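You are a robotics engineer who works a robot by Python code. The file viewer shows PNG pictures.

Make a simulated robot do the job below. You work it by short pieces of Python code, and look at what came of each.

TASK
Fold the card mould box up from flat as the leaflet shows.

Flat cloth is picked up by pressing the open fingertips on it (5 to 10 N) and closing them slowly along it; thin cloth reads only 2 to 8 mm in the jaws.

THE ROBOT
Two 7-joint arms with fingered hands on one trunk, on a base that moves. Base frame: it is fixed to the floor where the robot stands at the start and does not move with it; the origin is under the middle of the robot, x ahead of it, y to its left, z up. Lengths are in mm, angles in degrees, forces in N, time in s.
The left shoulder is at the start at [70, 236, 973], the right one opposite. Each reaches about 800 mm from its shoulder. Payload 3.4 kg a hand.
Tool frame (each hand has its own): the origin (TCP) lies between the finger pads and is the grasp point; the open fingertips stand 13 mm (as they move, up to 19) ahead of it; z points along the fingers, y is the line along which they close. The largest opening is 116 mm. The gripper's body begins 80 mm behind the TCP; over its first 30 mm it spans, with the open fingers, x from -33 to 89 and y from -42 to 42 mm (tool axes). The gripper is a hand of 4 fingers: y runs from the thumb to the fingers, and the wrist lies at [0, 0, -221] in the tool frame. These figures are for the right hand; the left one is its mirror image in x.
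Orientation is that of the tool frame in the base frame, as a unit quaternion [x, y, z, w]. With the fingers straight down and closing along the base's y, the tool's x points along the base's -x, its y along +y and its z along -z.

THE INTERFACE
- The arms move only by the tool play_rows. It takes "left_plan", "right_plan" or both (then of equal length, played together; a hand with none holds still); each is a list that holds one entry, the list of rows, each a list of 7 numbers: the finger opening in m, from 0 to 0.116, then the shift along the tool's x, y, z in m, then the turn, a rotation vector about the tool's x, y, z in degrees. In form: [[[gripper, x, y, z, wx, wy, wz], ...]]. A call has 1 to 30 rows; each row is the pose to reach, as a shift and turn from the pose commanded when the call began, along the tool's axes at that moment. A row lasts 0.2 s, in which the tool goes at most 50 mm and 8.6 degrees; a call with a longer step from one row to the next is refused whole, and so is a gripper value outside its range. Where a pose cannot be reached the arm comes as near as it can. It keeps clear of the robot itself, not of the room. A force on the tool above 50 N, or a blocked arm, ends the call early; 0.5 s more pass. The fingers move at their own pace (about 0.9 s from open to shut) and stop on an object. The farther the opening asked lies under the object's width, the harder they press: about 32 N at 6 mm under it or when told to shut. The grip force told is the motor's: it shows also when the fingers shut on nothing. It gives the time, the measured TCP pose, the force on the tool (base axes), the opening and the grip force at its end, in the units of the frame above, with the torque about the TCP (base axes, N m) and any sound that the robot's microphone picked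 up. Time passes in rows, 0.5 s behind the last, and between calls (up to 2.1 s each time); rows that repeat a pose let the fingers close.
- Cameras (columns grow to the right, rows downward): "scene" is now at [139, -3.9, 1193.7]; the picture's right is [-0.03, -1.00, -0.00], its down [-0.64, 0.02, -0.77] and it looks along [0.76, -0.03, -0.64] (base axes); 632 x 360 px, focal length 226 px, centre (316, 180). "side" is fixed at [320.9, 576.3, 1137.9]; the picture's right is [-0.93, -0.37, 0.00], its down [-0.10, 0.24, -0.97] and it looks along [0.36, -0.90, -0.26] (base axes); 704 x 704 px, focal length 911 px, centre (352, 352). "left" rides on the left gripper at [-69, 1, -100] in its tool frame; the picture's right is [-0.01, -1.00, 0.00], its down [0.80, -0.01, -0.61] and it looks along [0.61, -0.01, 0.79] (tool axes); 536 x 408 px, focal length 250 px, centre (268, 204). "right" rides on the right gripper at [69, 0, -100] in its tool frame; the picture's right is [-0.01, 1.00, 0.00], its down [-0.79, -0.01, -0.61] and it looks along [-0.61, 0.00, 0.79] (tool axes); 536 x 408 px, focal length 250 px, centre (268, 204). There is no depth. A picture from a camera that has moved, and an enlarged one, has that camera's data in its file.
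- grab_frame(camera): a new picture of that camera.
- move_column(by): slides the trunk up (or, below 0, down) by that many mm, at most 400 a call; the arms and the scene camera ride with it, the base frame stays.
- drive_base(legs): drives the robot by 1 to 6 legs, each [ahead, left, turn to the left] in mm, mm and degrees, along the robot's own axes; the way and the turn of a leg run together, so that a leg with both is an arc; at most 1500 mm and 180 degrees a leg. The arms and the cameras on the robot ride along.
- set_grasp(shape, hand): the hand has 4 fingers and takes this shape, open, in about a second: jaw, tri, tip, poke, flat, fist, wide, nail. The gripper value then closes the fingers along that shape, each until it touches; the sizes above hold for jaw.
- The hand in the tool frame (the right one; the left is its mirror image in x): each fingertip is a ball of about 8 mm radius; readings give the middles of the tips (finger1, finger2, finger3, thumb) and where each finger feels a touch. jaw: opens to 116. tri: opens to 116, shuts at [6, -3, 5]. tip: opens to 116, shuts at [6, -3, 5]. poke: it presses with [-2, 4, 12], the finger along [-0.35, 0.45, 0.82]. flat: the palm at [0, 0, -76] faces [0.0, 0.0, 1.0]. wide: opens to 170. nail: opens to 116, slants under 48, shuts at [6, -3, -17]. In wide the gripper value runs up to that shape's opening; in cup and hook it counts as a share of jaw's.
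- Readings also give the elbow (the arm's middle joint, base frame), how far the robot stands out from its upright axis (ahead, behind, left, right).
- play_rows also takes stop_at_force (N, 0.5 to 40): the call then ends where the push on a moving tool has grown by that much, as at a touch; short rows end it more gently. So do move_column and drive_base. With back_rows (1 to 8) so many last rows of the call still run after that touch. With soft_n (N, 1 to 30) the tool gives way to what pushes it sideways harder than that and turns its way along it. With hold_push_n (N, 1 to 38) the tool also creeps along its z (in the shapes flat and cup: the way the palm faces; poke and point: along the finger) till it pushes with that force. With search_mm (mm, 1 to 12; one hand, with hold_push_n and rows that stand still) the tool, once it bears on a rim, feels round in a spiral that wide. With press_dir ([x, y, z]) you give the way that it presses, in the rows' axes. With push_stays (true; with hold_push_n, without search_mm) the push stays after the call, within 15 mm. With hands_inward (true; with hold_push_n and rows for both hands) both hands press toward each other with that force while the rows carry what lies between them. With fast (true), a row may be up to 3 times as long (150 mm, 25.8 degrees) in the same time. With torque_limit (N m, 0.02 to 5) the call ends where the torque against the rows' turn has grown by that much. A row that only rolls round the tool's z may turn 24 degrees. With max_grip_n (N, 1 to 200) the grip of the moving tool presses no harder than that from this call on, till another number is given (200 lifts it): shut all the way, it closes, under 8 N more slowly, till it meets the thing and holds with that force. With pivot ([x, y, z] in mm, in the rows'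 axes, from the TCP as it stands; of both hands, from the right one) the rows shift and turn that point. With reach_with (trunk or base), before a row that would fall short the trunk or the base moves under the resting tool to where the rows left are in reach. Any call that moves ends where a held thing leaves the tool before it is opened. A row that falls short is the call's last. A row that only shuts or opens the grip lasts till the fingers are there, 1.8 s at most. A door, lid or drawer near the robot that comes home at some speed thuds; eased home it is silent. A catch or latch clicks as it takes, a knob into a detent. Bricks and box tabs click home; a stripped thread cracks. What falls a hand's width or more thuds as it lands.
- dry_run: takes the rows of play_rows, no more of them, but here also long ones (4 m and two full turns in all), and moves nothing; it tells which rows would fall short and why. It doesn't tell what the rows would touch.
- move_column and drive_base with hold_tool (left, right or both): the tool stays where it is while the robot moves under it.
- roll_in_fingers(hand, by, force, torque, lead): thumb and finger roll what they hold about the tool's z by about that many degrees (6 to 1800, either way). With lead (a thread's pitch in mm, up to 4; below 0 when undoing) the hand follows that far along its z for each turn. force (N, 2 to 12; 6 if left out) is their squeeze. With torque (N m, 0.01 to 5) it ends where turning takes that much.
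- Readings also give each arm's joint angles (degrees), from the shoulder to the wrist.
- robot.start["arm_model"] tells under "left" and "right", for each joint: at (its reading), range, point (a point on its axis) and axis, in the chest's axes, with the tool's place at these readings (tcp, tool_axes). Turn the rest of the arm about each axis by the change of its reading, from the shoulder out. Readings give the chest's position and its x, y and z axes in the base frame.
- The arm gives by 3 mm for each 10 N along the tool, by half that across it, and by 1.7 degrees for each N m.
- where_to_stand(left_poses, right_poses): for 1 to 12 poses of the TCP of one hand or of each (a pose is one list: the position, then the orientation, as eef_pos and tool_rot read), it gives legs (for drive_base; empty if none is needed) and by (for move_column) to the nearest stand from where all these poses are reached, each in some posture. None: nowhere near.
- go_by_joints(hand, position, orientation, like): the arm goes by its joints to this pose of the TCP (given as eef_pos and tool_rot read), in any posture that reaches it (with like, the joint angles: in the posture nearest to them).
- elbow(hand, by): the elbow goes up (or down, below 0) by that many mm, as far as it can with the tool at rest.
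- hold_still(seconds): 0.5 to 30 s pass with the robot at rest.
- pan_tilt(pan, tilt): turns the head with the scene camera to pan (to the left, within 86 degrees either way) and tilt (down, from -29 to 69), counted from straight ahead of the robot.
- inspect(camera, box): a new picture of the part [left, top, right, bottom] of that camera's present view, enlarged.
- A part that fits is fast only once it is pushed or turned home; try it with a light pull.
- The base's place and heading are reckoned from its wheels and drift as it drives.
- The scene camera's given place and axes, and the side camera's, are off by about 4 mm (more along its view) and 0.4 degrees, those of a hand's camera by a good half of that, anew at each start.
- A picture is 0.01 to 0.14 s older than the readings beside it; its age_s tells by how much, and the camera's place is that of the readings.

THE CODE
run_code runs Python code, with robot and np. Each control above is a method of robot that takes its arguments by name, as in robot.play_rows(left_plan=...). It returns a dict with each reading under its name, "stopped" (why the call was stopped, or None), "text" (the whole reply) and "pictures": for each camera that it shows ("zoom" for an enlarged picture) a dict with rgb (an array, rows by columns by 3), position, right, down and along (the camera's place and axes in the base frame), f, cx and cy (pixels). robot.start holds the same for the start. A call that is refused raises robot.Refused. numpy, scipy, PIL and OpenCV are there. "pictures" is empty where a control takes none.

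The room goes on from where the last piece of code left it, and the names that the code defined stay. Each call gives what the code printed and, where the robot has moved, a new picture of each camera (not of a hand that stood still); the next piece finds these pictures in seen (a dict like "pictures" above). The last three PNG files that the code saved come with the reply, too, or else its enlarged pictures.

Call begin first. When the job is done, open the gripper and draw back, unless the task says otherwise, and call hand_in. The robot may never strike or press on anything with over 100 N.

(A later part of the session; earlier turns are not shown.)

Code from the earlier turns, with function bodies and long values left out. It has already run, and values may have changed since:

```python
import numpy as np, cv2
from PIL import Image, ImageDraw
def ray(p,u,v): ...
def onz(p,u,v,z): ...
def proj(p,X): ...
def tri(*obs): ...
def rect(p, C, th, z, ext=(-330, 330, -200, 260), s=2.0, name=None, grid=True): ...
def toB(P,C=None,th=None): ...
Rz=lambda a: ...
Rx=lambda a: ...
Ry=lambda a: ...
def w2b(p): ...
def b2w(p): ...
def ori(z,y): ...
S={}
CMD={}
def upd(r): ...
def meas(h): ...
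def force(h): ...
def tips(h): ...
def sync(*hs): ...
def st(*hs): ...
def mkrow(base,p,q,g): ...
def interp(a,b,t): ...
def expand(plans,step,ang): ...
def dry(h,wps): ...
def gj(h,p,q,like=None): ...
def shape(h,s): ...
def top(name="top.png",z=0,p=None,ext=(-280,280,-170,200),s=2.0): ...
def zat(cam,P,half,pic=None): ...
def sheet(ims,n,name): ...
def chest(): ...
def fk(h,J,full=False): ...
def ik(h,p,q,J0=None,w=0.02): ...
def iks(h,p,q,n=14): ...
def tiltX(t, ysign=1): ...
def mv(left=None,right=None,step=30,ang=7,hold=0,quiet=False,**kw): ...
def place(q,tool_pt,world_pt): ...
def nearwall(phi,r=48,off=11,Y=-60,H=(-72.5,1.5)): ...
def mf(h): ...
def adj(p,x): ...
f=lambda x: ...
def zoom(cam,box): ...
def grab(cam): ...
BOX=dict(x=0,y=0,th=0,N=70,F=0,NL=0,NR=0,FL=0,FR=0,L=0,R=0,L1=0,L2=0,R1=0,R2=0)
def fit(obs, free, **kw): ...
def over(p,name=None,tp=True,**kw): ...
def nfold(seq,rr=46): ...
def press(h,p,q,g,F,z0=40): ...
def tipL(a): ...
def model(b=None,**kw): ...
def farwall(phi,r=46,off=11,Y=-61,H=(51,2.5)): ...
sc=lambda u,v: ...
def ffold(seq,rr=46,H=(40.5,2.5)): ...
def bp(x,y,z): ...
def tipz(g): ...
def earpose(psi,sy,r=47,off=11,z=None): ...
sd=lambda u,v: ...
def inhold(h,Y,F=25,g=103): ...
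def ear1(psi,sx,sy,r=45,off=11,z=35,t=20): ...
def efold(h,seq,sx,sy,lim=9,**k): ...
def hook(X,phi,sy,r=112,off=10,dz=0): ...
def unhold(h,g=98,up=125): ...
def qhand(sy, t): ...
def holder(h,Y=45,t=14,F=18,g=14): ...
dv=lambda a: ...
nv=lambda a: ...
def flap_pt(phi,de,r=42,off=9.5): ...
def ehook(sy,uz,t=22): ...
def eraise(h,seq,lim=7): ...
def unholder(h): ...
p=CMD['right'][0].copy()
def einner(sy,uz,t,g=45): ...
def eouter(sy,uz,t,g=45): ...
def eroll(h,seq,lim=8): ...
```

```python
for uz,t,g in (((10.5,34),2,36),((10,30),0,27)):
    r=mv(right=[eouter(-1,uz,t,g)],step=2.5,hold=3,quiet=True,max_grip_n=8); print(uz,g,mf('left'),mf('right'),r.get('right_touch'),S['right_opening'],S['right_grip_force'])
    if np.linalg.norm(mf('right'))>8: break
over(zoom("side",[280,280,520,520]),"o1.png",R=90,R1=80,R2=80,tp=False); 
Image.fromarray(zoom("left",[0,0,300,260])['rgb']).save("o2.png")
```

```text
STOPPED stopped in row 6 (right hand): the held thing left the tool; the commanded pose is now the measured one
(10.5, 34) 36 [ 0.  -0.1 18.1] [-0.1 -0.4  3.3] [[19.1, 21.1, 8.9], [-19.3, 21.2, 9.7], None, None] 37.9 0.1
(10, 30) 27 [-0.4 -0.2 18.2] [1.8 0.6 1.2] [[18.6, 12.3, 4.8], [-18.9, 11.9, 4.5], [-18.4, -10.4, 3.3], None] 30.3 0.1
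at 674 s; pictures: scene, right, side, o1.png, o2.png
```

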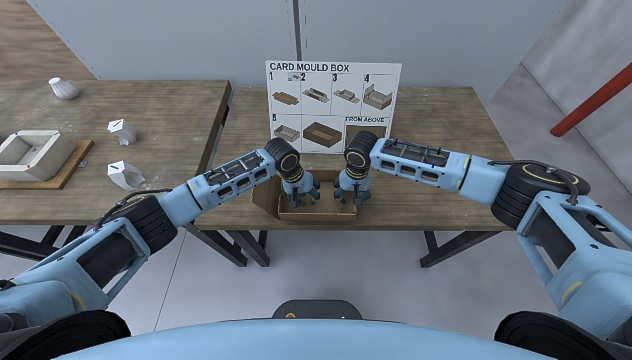

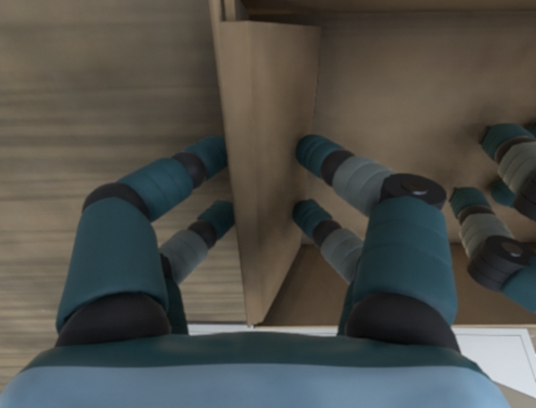

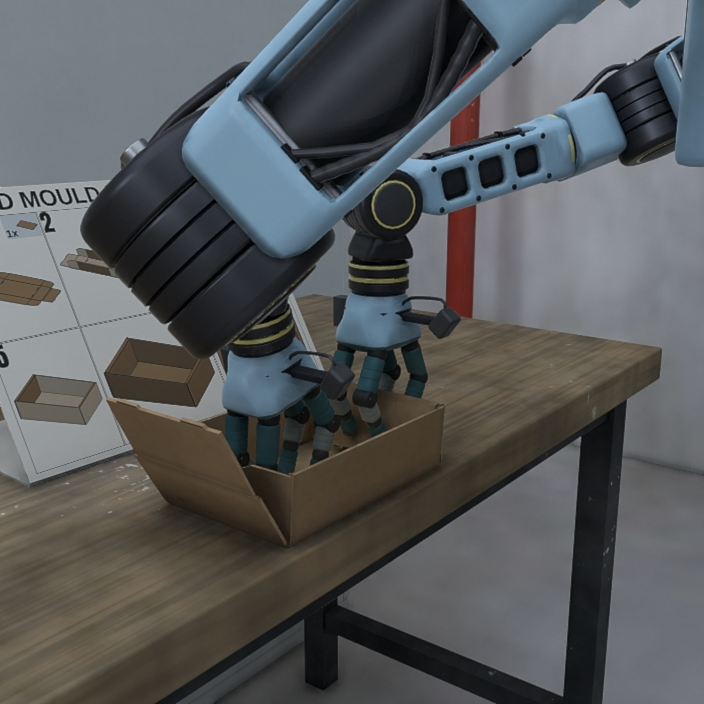

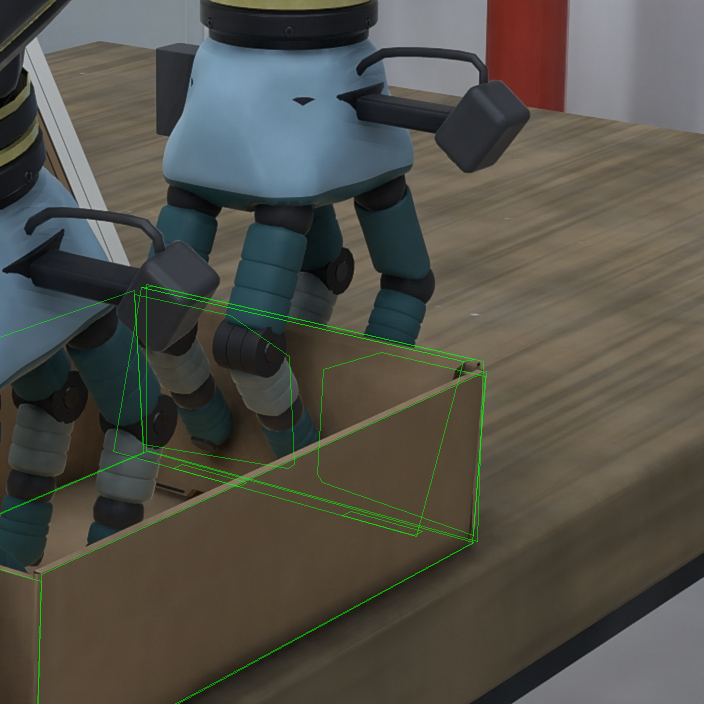

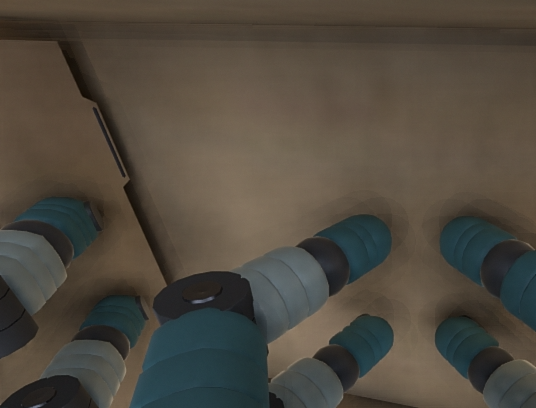

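```python
print(S['right_fingertips'],tips('right'))
for uz,t,g in (((9.5,28),0,18),((9.3,27),0,11)):
    r=mv(right=[eouter(-1,uz,t,g)],step=2.5,hold=4,max_grip_n=8); print(uz,g,mf('left'),mf('right'),r.get('right_touch'),S['right_opening'],S['right_grip_force'])
    if np.linalg.norm(mf('right'))>8: break
print(S['right_fingertips'])
over(zoom("side",[280,280,520,520]),"o1.png",R=90,R1=90,R2=90,tp=False); 
Image.fromarray(zoom("left",[0,0,300,260])['rgb']).save("o2.png")
```

```text
[[19.1, 17.7, 2.3], [-19.1, 17.5, 3.2], [-19.5, -18.5, 3.0], [18.5, -21.6, 2.7]] [[ -30.29  -89.13   33.01]
 [   7.9   -89.81   31.94]
 [   7.84 -125.82   32.09]
 [ -30.19 -128.44   32.55]]
  >> left_mean force: [-0.5, -0.97, 17.84] | left_still pressing with: 18 | left_touch: [-, -, [17.9, -16.5, 14.1], [-18.7, -16.6, 14.1]] | right_mean force: [0.47, 4.04, 1.17] | right_touch: [[19.3, 11.8, 6.8], [-19.2, 12.2, 6.2], [-19.0, -9.4, 2.9], [18.4, -9.9, 3.3]] | right joints allow a turn about the tool's z of: [240.0, -140.0]
right p [ -11.9 -108.8   34.9] z [-0.  0. -1.] y [0.01 1.   0.  ] F [-0.1  4.5  1.5] open 23.1 grip 7.4 J [60, 30, -88, 86, 65, -76, -30]
(9.5, 28) 18 [-0.2 -1.1 17.8] [-0.6  4.   1.2] [[19.3, 11.8, 6.8], [-19.2, 12.2, 6.2], [-19.0, -9.4, 2.9], [18.4, -9.9, 3.3]] 23.1 7.4
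  >> left_mean force: [-0.27, -2.33, 17.19] | left_still pressing with: 18 | left_touch: [-, -, [17.1, -15.8, 13.6], [-20.3, -17.2, 12.9]] | right_mean force: [1.58, 9.16, 3.68] | right_touch: [[19.1, 13.3, 5.2], [-18.7, 14.1, 5.9], [-18.8, -7.8, 2.6], [17.9, -8.4, 2.4]] | right joints allow a turn about the tool's z of: [240.0, -140.0]
right p [ -12.2 -110.    33.3] z [-0.    0.01 -1.  ] y [0.01 1.   0.01] F [-0.1  8.9  3.6] open 23.3 grip 8.0 J [60, 30, -88, 86, 65, -75, -30]
(9.3, 27) 11 [ 0.3 -2.3 17.2] [-0.9  9.3  3.7] [[19.1, 13.3, 5.2], [-18.7, 14.1, 5.9], [-18.8, -7.8, 2.6], [17.9, -8.4, 2.4]] 23.3 8.0
[[18.5, 18.3, 3.0], [-19.7, 19.3, 3.9], [-18.8, -14.5, 2.9], [17.7, -14.4, 3.1]]
at 677 s; pictures: scene, right, side, o1.png, o2.png
```

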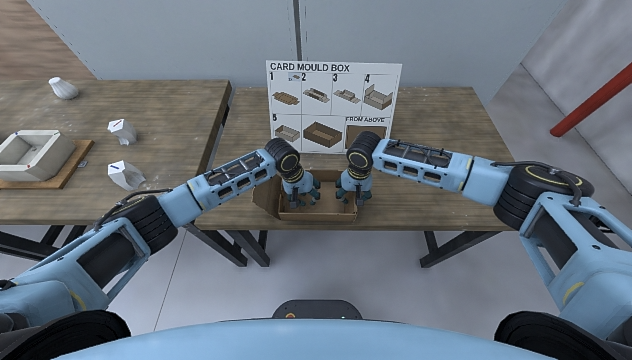

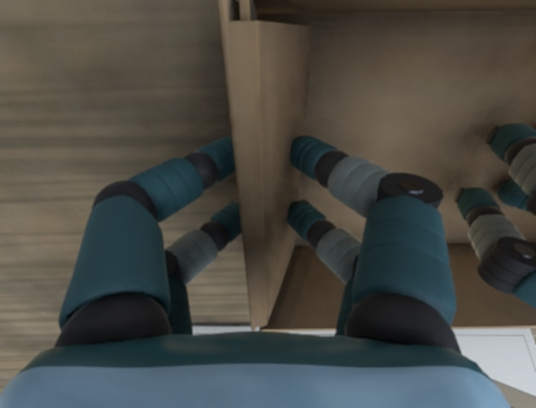

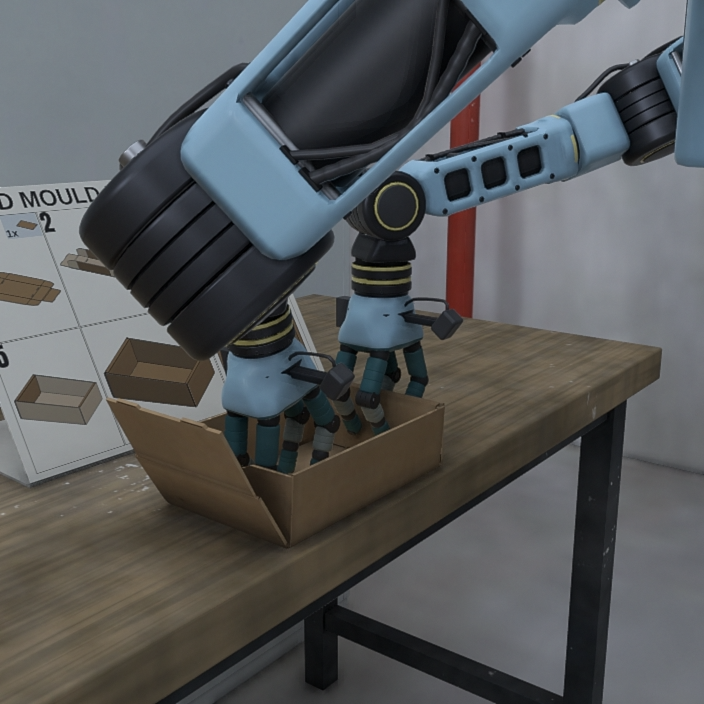

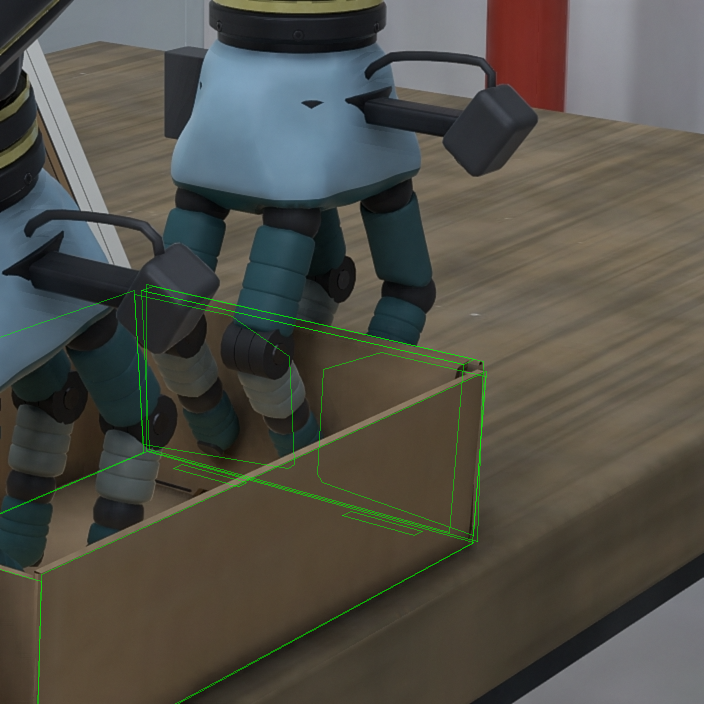

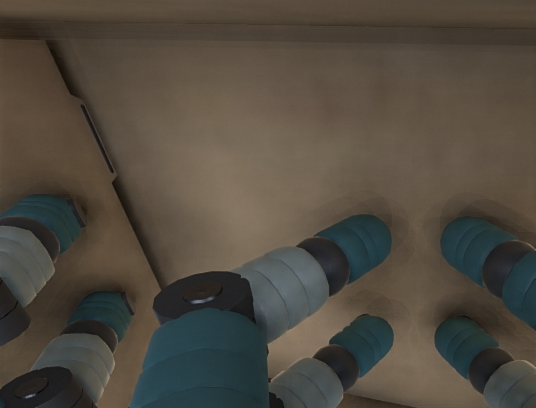

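```python
a=zoom("left",[10,30,110,106]); b=zoom("side",[315,425,375,465]); c=zoom("right",[200,0,340,106])
sheet([Image.fromarray(x['rgb']).resize((600,500)) for x in (a,b,c)],3,"o.png")
```

```text
at 677 s; pictures: o.png
```

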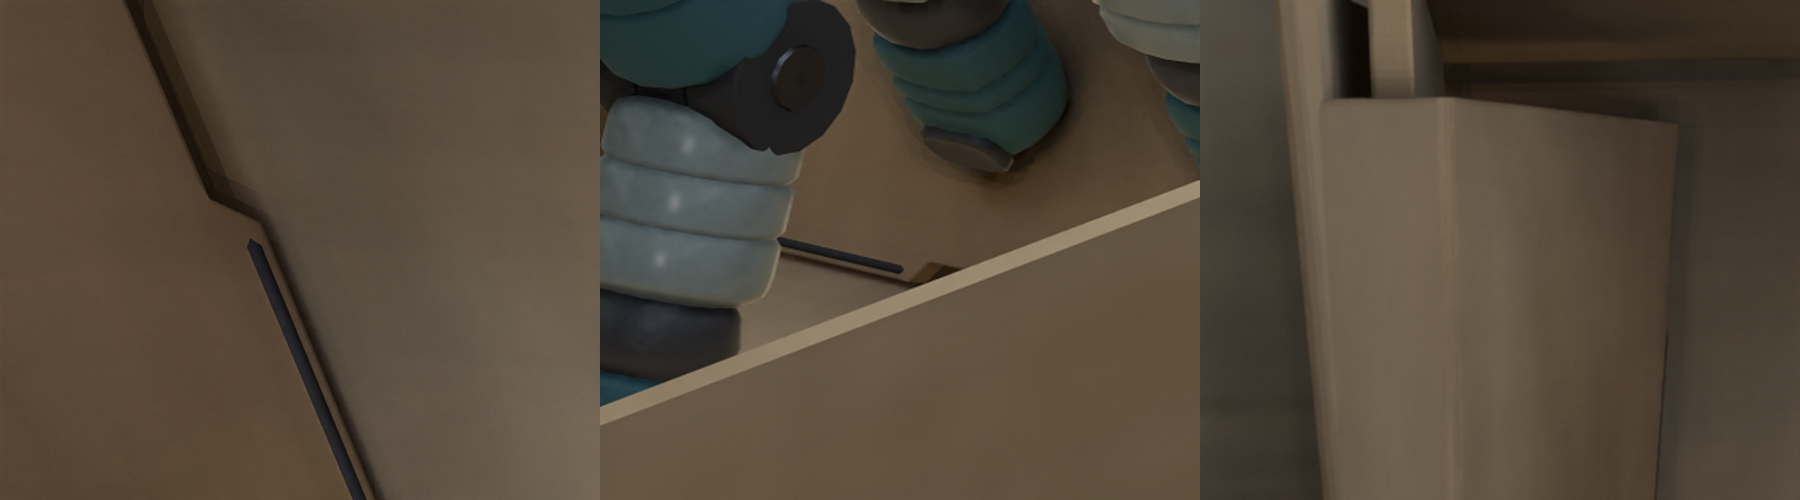

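```python
p,q=CMD['right']
r=mv(right=[(p+[0,2.5,1.5],q,8)],step=2.5,hold=3,max_grip_n=8,quiet=True); print(mf('right'),S['right_opening'])
for F in (13,18,24):
    r=mv(right=[(None,None,0)],hold=5,max_grip_n=F); print(F,mf('left'),mf('right'),S['right_opening'],S['right_grip_force'],S['right_fingertips'])
    if S['right_opening']<14 or 'click' in r['text']: break
Image.fromarray(zoom("left",[0,0,300,260])['rgb']).save("o2.png")
```

```text
[-0.6  6.7  0.1] 23.3
  >> left_mean force: [-0.75, -1.01, 18.98] | left_still pressing with: 18 | left_touch: [-, -, [18.0, -16.5, 14.0], [-18.8, -16.2, 13.6]] | right_mean force: [1.29, 5.68, 0.12] | right_touch: [[19.4, 12.4, 4.8], [-19.2, 13.3, 5.3], [-18.5, -8.6, 3.5], [17.9, -8.3, 1.6]] | right joints allow a turn about the tool's z of: [240.0, -140.0]
right p [ -12.2 -109.6   33.4] z [-0.    0.01 -1.  ] y [0.01 1.   0.01] F [-0.3  5.5  1.1] open 23.3 grip 13.2 J [60, 30, -88, 86, 65, -76, -30]
13 [-0.5 -1.2 19. ] [-0.2  5.8  0.1] 23.3 13.2 [[19.1, 17.9, 2.6], [-19.0, 17.8, 3.3], [-18.3, -13.5, 2.4], [17.5, -14.5, 2.5]]
  >> left_mean force: [-0.92, 0.61, 18.54] | left_still pressing with: 18 | left_touch: [-, -, [18.2, -17.0, 13.6], [-20.6, -16.9, 14.1]] | right_mean force: [0.04, 0.86, 0.03] | right_touch: [[20.1, 4.1, 2.3], [-18.6, 3.9, 1.6], [-19.0, -5.4, 2.2], [18.0, -4.7, 1.2]] | right joints allow a turn about the tool's z of: [240.0, -140.0]
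right p [ -11.3 -112.8   34.1] z [-0.  0. -1.] y [0.02 1.   0.  ] F [-0.4 -2.6 -0.5] open 16.1 grip 18.0 J [60, 30, -88, 86, 64, -76, -30]
18 [-1.   0.3 18.5] [-0.2  0.8  0. ] 16.1 18.0 [[19.0, 10.1, 1.4], [-18.3, 9.8, 1.8], [-19.2, -9.8, 1.9], [17.8, -9.8, 2.1]]
  >> left_mean force: [-1.4, 1.66, 18.54] | left_still pressing with: 18 | left_touch: [-, -, [17.3, -15.5, 13.7], [-19.5, -16.2, 14.4]] | right_mean force: [-1.02, -2.29, 0.01] | right_touch: [[19.1, 4.1, 2.4], [-18.2, 3.8, 1.9], [-18.7, -4.6, 1.9], [17.6, -5.0, 1.7]] | right joints allow a turn about the tool's z of: [240.0, -140.0]
right p [ -11.2 -112.7   34. ] z [-0. -0. -1.] y [ 0.01  1.   -0.  ] F [ 0.2 -2.4  0.9] open 15.5 grip 23.4 J [60, 30, -88, 86, 64, -76, -30]
24 [-1.8  1.2 18.5] [-0.4 -2.5  0. ] 15.5 23.4 [[18.5, 8.5, 2.2], [-19.7, 9.4, 2.1], [-19.2, -9.8, 1.9], [17.8, -9.8, 2.1]]
at 683 s; pictures: scene, right, side, o2.png
```

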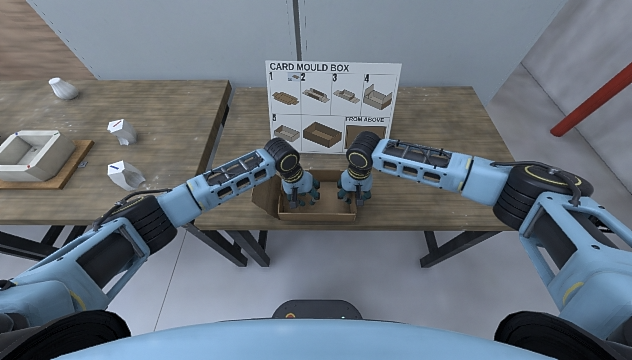

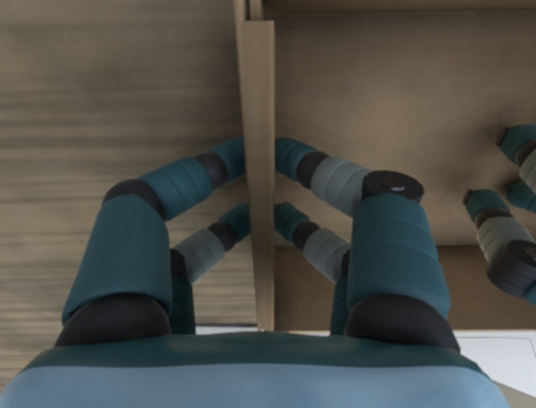

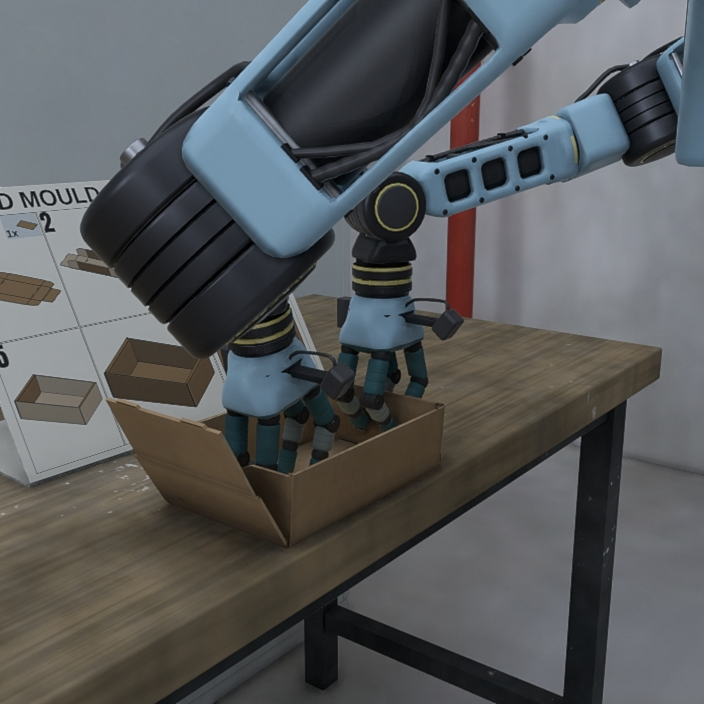

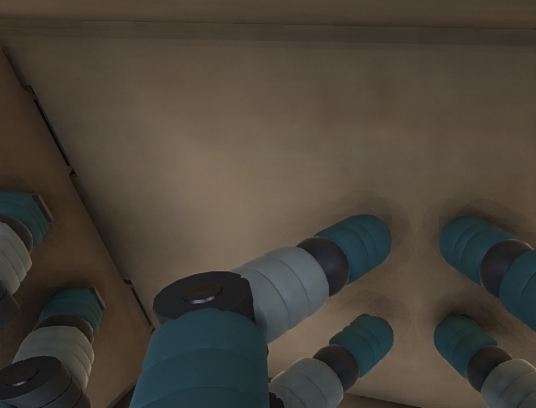

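```python
print([k for k in S if 'sound' in k or 'heard' in k or 'mic' in k])
a=zoom("left",[0,30,100,106])
r=mv(right=[(None,None,30)],hold=4); print(r['text'][-300:])
b=zoom("left",[0,30,100,106]); c=zoom("right",[200,0,340,106])
sheet([Image.fromarray(x['rgb']).resize((600,460)) for x in (a,b,c)],3,"o.png")
```

```text
[]
  >> left_mean force: [-0.4, 1.15, 18.3] | left_still pressing with: 18 | left_touch: [-, -, [17.9, -15.7, 13.4], [-19.2, -16.5, 14.3]] | right_mean force: [-0.24, -0.69, -0.53] | right joints allow a turn about the tool's z of: [240.0, -140.0] | heard: click, click
right p [ -11.6 -112.1   34. ] z [-0.  0. -1.] y [0.01 1.   0.  ] F [-0.6 -0.4 -0.9] open 30.8 grip 0.1 J [60, 30, -88, 86, 64, -76, -30]
ravel left (down, up): [-774.0, 166.0]
robot x, y, heading: [219.3, -26.6, -14.9]
stands out: [513.0, 263.0, 380.0, 414.0]
chest position: [216.5, -27.2, 1268.6]
chest axes: [[0.9662, -0.2577, -0.0007], [0.2577, 0.9662, 0.0003], [0.0006, -0.0005, 1.0]]
head pan, tilt: [0.1, 58.1]
heard: click, click
at 685 s; pictures: scene, right, side, o.png
```

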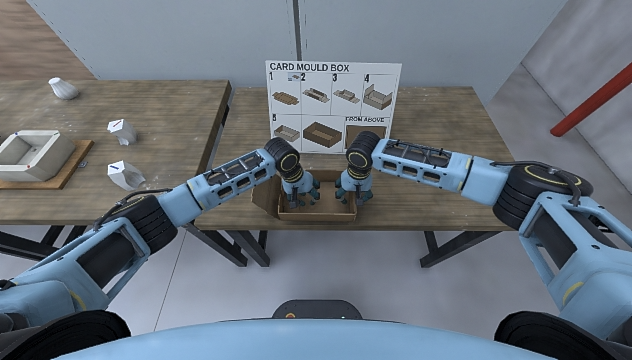

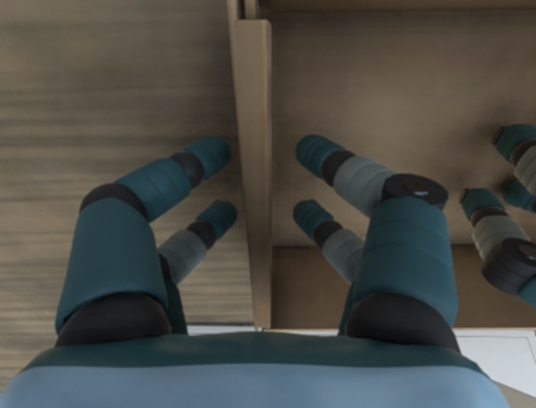

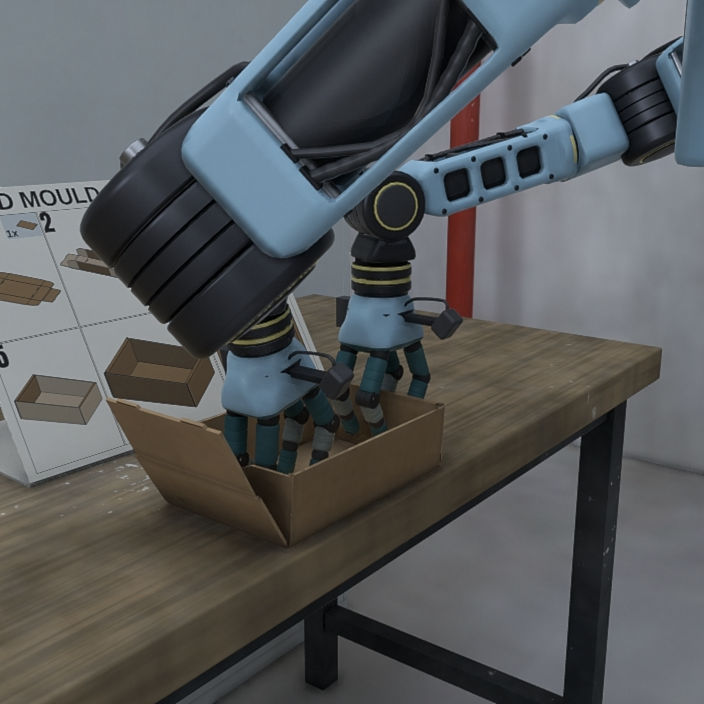

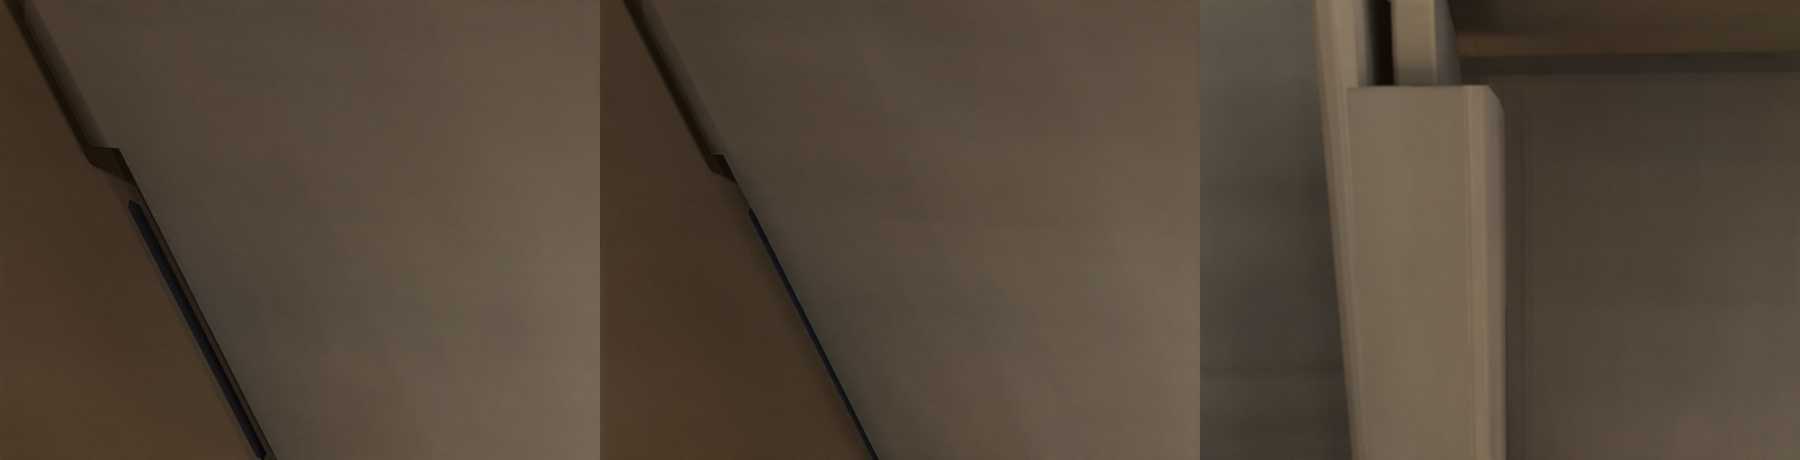

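```python
BOX.update(R=89,R1=90,R2=90,NR=90,FR=90)
sync('right'); p=CMD['right'][0].copy()
mv(right=[(p+[0,0,60],None,30),(bp(0,-200,180),None,30)],step=15,quiet=True); sync('right')
unholder('left')
mv(left=[(bp(0,230,200),qhand(1,20),48)],step=25,quiet=True); shape('left','nail'); sync()
zS=zoom("scene",[240,140,400,232]); over(zS,"o1.png",tp=False)
over(zoom("side",[90,330,470,600]),"o2.png",tp=False)
```

```text
at 696 s; pictures: scene, right, left, side, o1.png, o2.png
```

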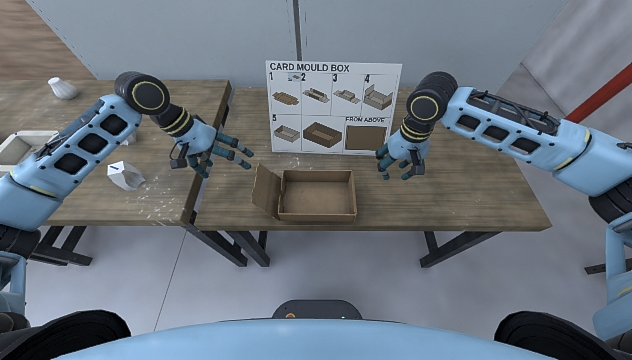

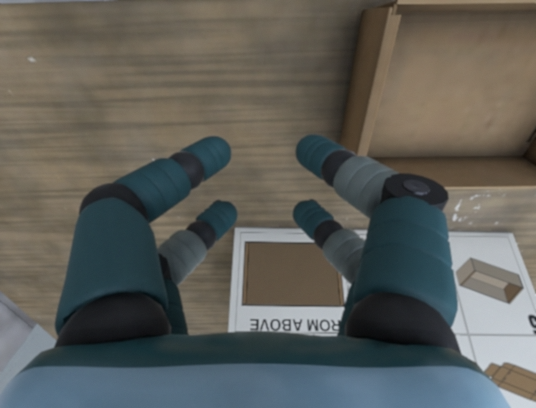

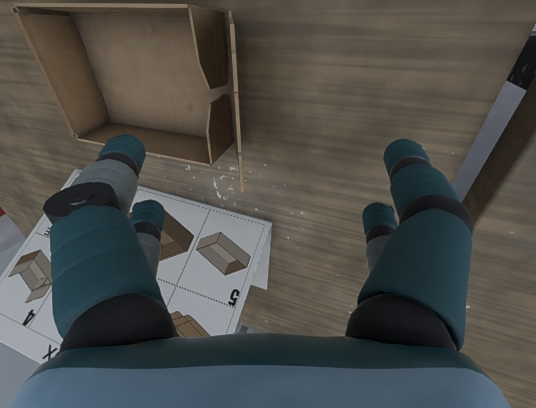

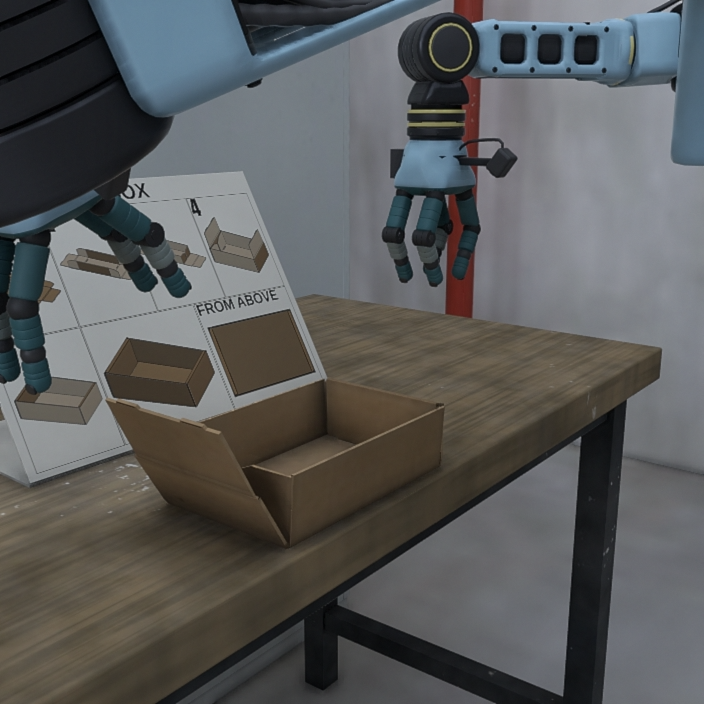

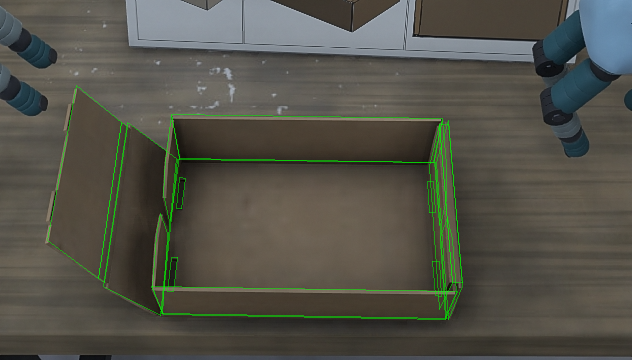

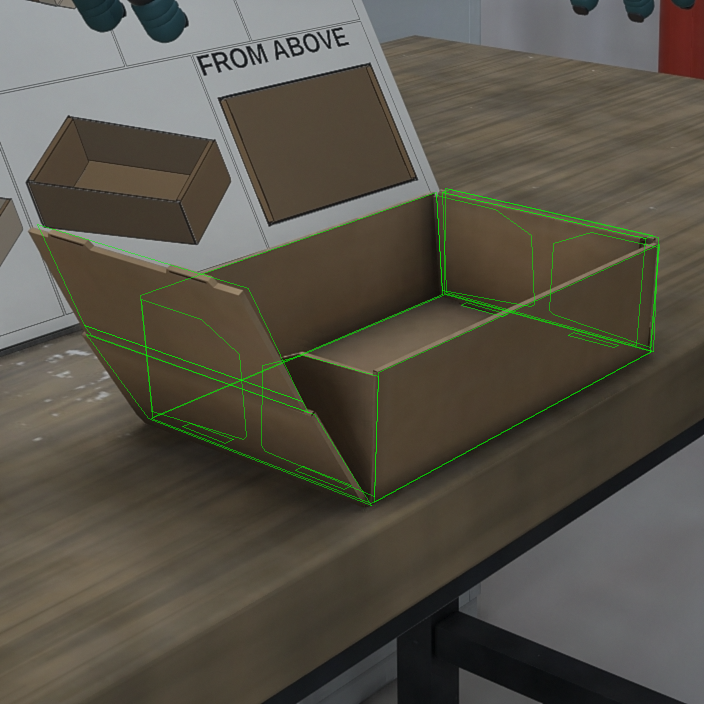

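```python
holder('right')
w=ehook(1,flap_pt(49,4),22)
mv(left=[(w[0]+[0,18,60],w[1],48)],step=15,hold=4,quiet=True); sync('left')
mv(left=[w],step=8); print(S.get('left_touch'))
ok=eraise('left',[(62,6,22),(76,10,22),(88,14,22),(90,26,22),(90,40,22),(90,55,23),(90,70,24),(90,84,25),(90,94,26)])
over(zoom("scene",[230,140,370,230]),"o2.png",L=90,L1=47,L2=47)
if ok: eraise('left',[(88,70,24),(80,55,22),(68,50,22),(58,46,22)])
over(zoom("scene",[230,140,370,230]),"o1.png",L=69,L1=25,L2=25)
```

```text
STOPPED stopped in row 10 (right hand): the force on the tool changed by as much as was asked; the commanded pose now lies on the row's line, as far along as the tool got
  >> left_mean force: [0.13, -0.11, -0.05] | right_mean force: [-1.69, -3.3, 15.29] | right_still pressing with: 18 | right_touch: [-, -, [-20.0, -14.5, 12.6], [18.0, -15.3, 12.9]] | right joints allow a turn about the tool's z of: [240.0, -140.0]
right p [-10.8 -37.2  20.1] z [ 0.    0.24 -0.97] y [0.01 0.97 0.24] F [-0.8 -4.9 20.3] open 14.3 grip 0.1 J [55, 24, -84, 80, 67, -65, -34]
  >> right_still pressing with: 18 | right_touch: [-, -, [-17.6, -19.3, 14.5], [18.1, -18.3, 14.0]] | left joints allow a turn about the tool's z of: [120.0, -260.0]
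left p [ -8.  159.9  81.1] z [ 0.   -0.38 -0.92] y [-0.01 -0.92  0.38] F [ 0.1 -0.2 -0.5] open 47.8 grip 0.0 J [37, 44, -52, 95, 73, -75, -55]
[None, None, [18.0, -15.9, 14.4], [-20.1, -16.7, 14.8]]
62 6 [-0.1  0.3 -0.3] [-1.2  0.4 17.5] None
76 10 [ 0.1  0.6 -0.6] [-1.3 -1.5 19.2] None
88 14 [-0.1  1.  -0.6] [-1.7 -0.4 18.7] [None, None, [19.6, -22.0, -10.3], [-19.1, -22.1, -10.1]]
90 26 [ 0.2  2.7 -0.4] [-1.8 -0.4 17.8] [None, None, [18.8, -23.2, -7.9], [-19.9, -27.1, -6.3]]
90 40 [0.3 3.3 0.6] [-0.8 -0.4 18.4] [None, None, None, [-20.4, -28.2, -3.9]]
90 55 [0.2 1.7 1.8] [-0.2 -0.2 18.2] [None, None, None, [-20.5, -28.1, -4.0]]
90 70 [0.5 1.7 1.6] [-1.1 -0.4 17.1] [None, None, None, [-19.8, -28.8, -4.6]]
90 84 [-0.2  0.9  1.9] [-0.6 -0.7 17.3] [None, None, [15.8, -28.3, -3.5], [-20.0, -27.8, -4.7]]
90 94 [-0.3  0.6  2. ] [-0.7 -0.3 18. ] [None, None, None, [-19.2, -27.6, -3.8]]
88 70 [-0.   0.1  0.8] [-0.5 -0.3 18.2] [None, None, [15.4, -28.4, -4.2], [-21.5, -29.1, -3.9]]
80 55 [-0.2  0.1  0.3] [-1.2 -0.3 18.2] [None, None, None, [-23.1, -29.7, -4.2]]
68 50 [-0.1 -0.1  0.3] [-0.4 -1.  18.3] None
58 46 [-0.4 -0.   0.1] [-1.3 -0.1 17.7] None
at 730 s; pictures: scene, right, left, side, o2.png, o1.png
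```

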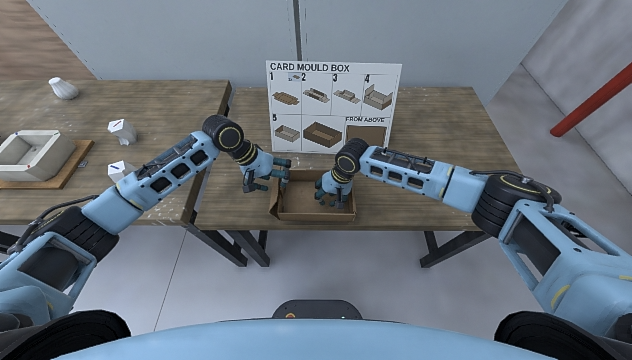

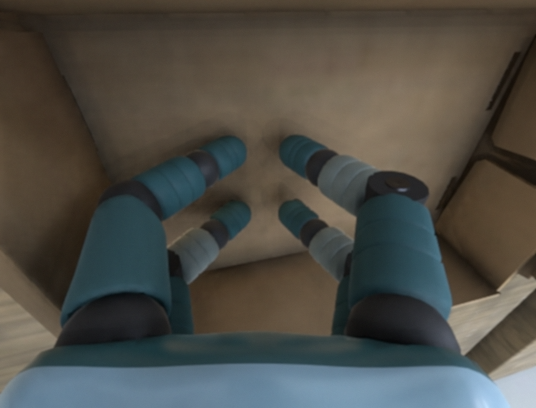

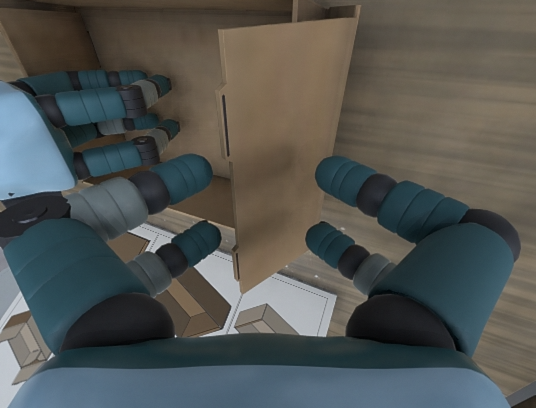

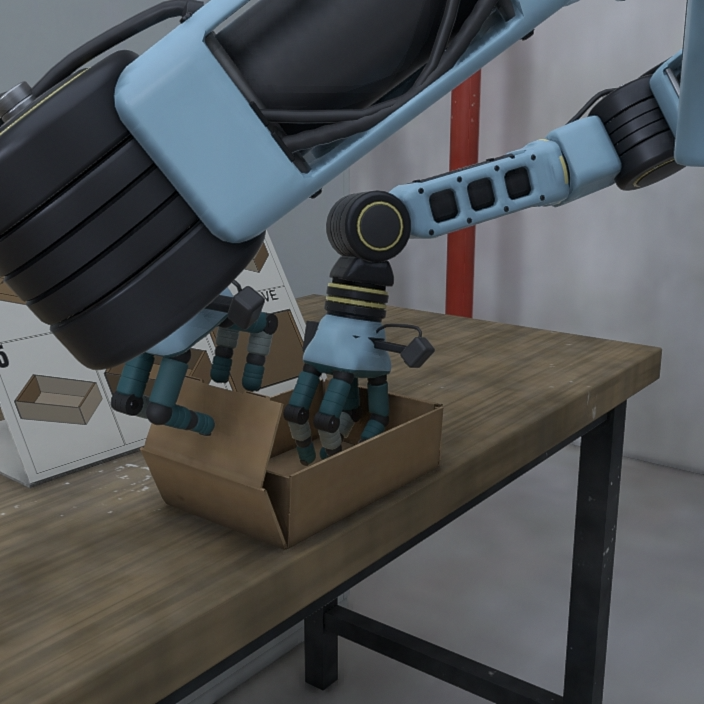

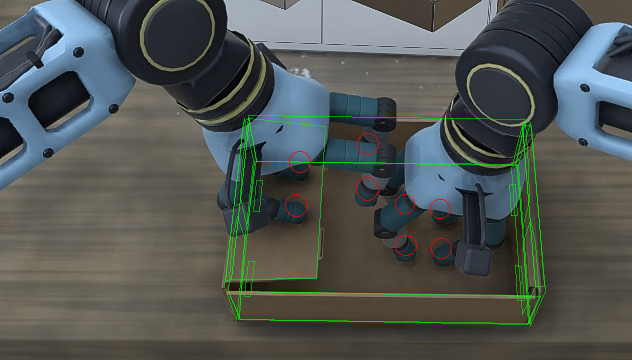

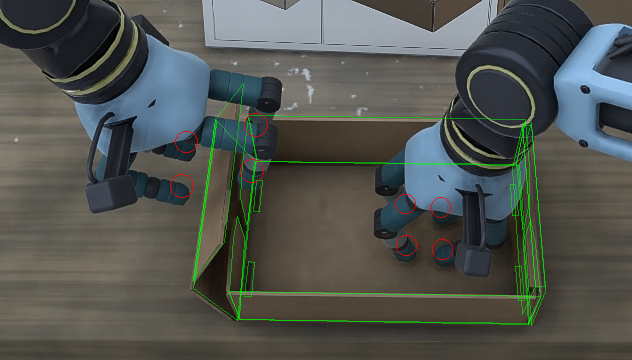

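```python
BOX.update(y=-1.3)
p=CMD['left'][0].copy()
mv(left=[(p+[0,0,15],None,48),(p+[0,5,60],None,48)],step=12,quiet=True)
shape('left','jaw'); sync('left')
mv(left=[einner(1,(33,165),18)],step=15,hold=4,quiet=True); sync('left')
mv(left=[einner(1,(33,113),18)],step=10,quiet=True); sync('left')
eroll('left',[(70,50,18),(80,54,16),(90,60,14),(90,78,12),(90,95,12)])
print(tips('left'))
over(zoom("side",[100,330,380,600]),"o1.png",L=90,L1=47,L2=48)
```

```text
70 50 [-0.1 -0.1 -0. ] [ 0.2 -1.2 19. ] None
80 54 [0.3 0.  0.1] [ 0.2 -1.6 17.6] [None, [23.6, 32.2, 13.1], None, None]
90 60 [-0.2  0.5  0.3] [ 1.  -2.  17.3] [[-14.4, 33.3, 13.8], None, None, None]
90 78 [-0.2  0.7  1. ] [ 0.7 -2.2 17.2] [[-15.9, 33.1, 14.4], None, None, None]
90 95 [0.3 0.8 1.6] [ 0.3 -1.8 17. ] [[-16.2, 33.0, 13.7], None, None, None]
[[-30.47  64.33  77.8 ]
 [  7.33  63.96  79.38]
 [  8.03 123.23  64.44]
 [-29.94 124.5   66.46]]
at 744 s; pictures: scene, left, side, o1.png
```

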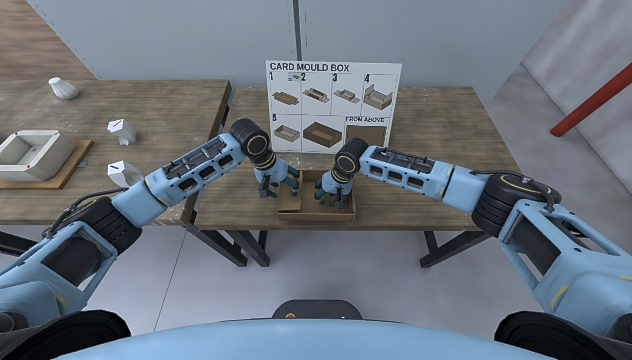

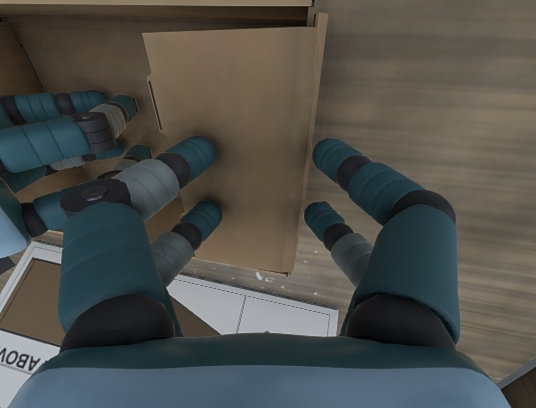

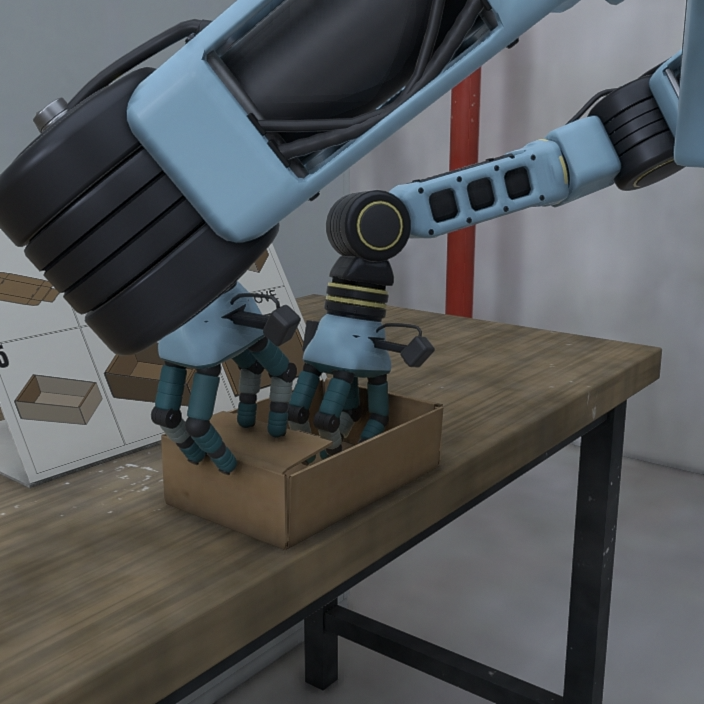

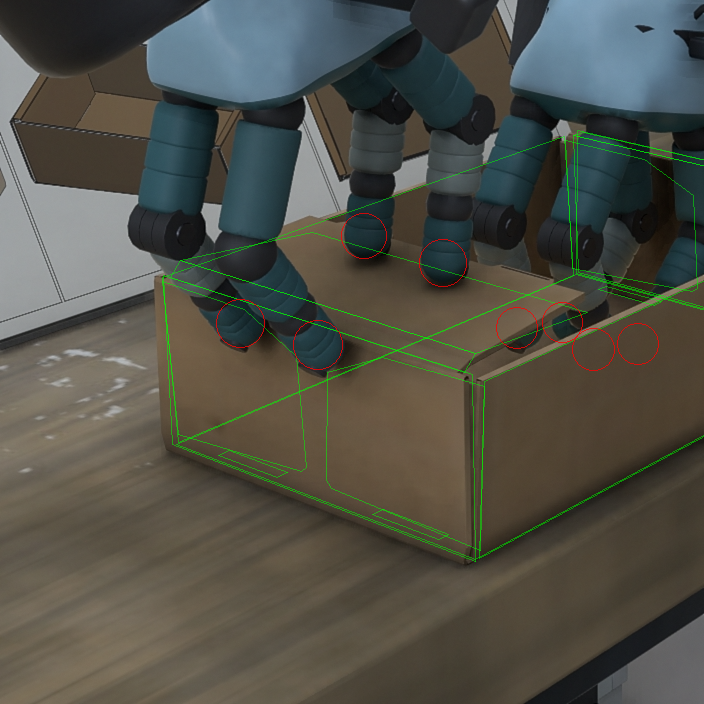

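```python
ok=True
for uz,t in (((12.5,53),10),((12,45),7),((11.5,38),4)):
    r=mv(left=[eouter(1,uz,t)],step=4,hold=2,quiet=True); print(uz,mf('left'),mf('right'),r.get('left_touch'),S['left_opening'])
    if np.linalg.norm(mf('left'))>7: ok=False; break
if ok:
  for uz,t,g in (((11,34),2,36),((10.5,29),0,27),((10,25),0,21)):
    r=mv(left=[eouter(1,uz,t,g)],step=2.5,hold=3,quiet=True,max_grip_n=8); print(uz,g,mf('left'),mf('right'),r.get('left_touch'),S['left_opening'],S['left_grip_force'])
    if np.linalg.norm(mf('left'))>7: break
print(S['left_fingertips'],tips('left'))
Image.fromarray(zoom("right",[236,0,536,260])['rgb']).save("o2.png")
```

```text
(12.5, 53) [-0.1 -0.3  2. ] [ 1.5 -1.5 17.2] [[-19.0, 27.0, 12.1], [18.9, 31.3, 13.0], None, None] 44.6
(12, 45) [-0.2  0.1  2.4] [ 1.  -1.6 17.6] [[-19.2, 27.2, 11.0], [19.0, 25.8, 10.4], None, None] 44.7
(11.5, 38) [0.5 0.4 2.6] [ 0.5 -0.9 17.5] [[-18.8, 26.3, 10.0], [18.2, 26.2, 10.4], None, None] 44.7
STOPPED stopped in row 6 (left hand): the held thing left the tool; the commanded pose is now the measured one
(11, 34) 36 [ 0.4 -0.8  2.5] [ 0.7 -0.9 17.1] [[-19.0, 20.7, 9.1], [19.3, 21.1, 9.5], None, None] 34.9 0.1
STOPPED stopped in row 7 (left hand): the held thing left the tool; the commanded pose is now the measured one
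(10.5, 29) 27 [-1.1 -0.1  2.8] [ 1.1 -1.3 17.1] [[-18.7, 16.1, 7.8], [19.2, 15.8, 8.2], None, None] 24.9 0.0
(10, 25) 21 [-0.5 -2.3  4.7] [ 1.2 -1.  17. ] [[-19.2, 13.7, 6.7], [19.0, 12.8, 7.0], [19.1, -11.3, 4.6], [-18.9, -12.4, 4.4]] 22.4 0.1
[[-18.7, 19.3, 5.1], [18.8, 18.8, 4.9], [19.1, -19.4, 4.2], [-18.3, -19.0, 4.0]] [[-27.81  82.55  25.  ]
 [  9.7   82.58  25.23]
 [ 10.48 120.77  25.7 ]
 [-26.92 120.85  25.87]]
at 754 s; pictures: scene, left, side, o2.png
```

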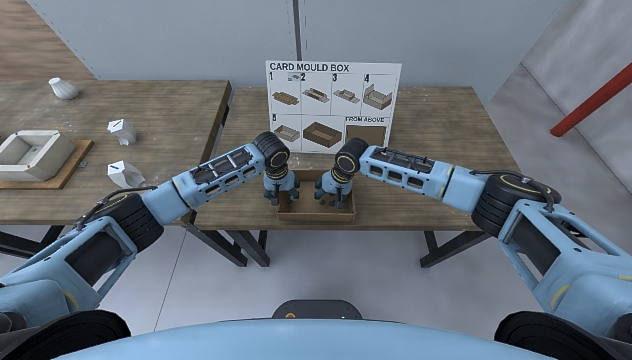

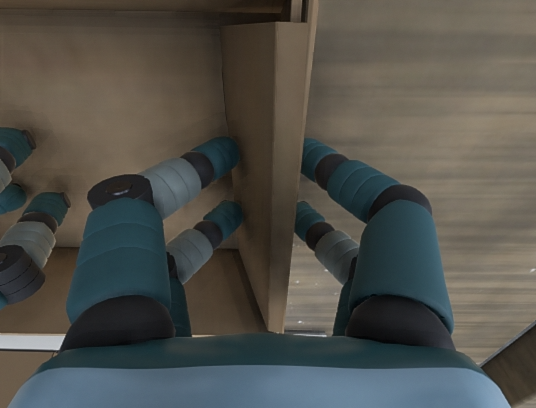

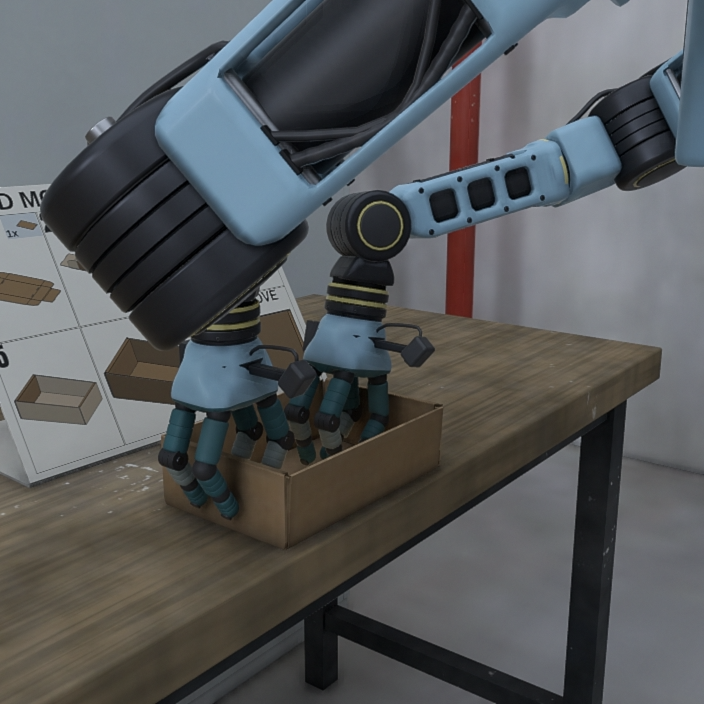

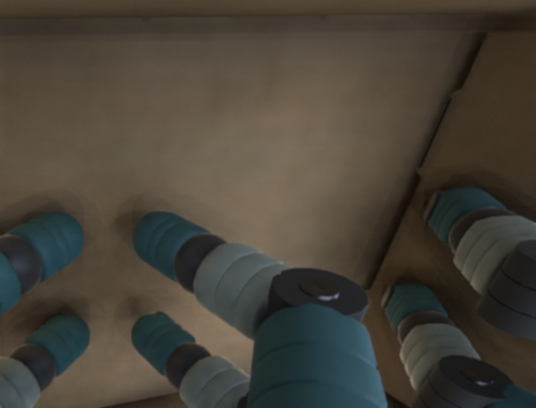

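```python
sync('right'); p,q=CMD['right']
mv(right=[(p+[0,0,25],q,14)],step=7,quiet=True); sync('right'); st('right')
p,q=CMD['left']
r=mv(left=[(p+[0,2,1.5],q,21)],step=2,hold=1,quiet=True)
for F in (10,14,18,22):
    r=mv(left=[(None,None,0)],hold=5,max_grip_n=F); t=np.array(S['left_fingertips']); w=t[:2,1].mean()-t[2:,1].mean(); print(F,mf('left'),round(w,1))
    if w<22 or 'click' in r['text']: break
Image.fromarray(zoom("right",[236,0,536,260])['rgb']).save("o2.png")
```

```text
right p [-12.1 -36.6  38.6] z [ 0.    0.24 -0.97] y [0.01 0.97 0.24] F [-0.4  0.9  0. ] open 14.1 grip 0.0 J [56, 26, -83, 85, 68, -67, -32]
  >> left_mean force: [0.25, 0.1, 1.51] | left_touch: [[-18.6, 12.2, 5.5], [18.4, 11.4, 6.3], [18.6, -10.8, 4.4], [-19.3, -11.0, 4.5]] | right_mean force: [-0.01, -0.19, -0.01] | left joints allow a turn about the tool's z of: [140.0, -240.0]
left p [ -7.9 105.1  29.4] z [-0.   -0.01 -1.  ] y [-0.01 -1.    0.01] F [-0.1 -0.2  1. ] open 19.8 grip 9.8 J [45, 26, -68, 85, 51, -85, -38]
10 [0.2 0.2 1.5] 33.1
  >> left_mean force: [0.11, 0.26, 0.56] | left_touch: [[-20.1, 5.0, 2.4], [19.0, 4.8, 1.5], [18.6, -4.1, 2.7], [-19.2, -5.0, 3.0]] | right_mean force: [0.0, -0.24, -0.22] | left joints allow a turn about the tool's z of: [140.0, -240.0]
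left p [ -8.6 105.5  29.1] z [ 0. -0. -1.] y [-0.01 -1.    0.  ] F [ 0.1  0.2 -0.9] open 14.0 grip 13.8 J [45, 26, -68, 85, 51, -86, -38]
14 [0.  0.3 0.6] 20.8
at 761 s; pictures: scene, right, left, side, o2.png
```

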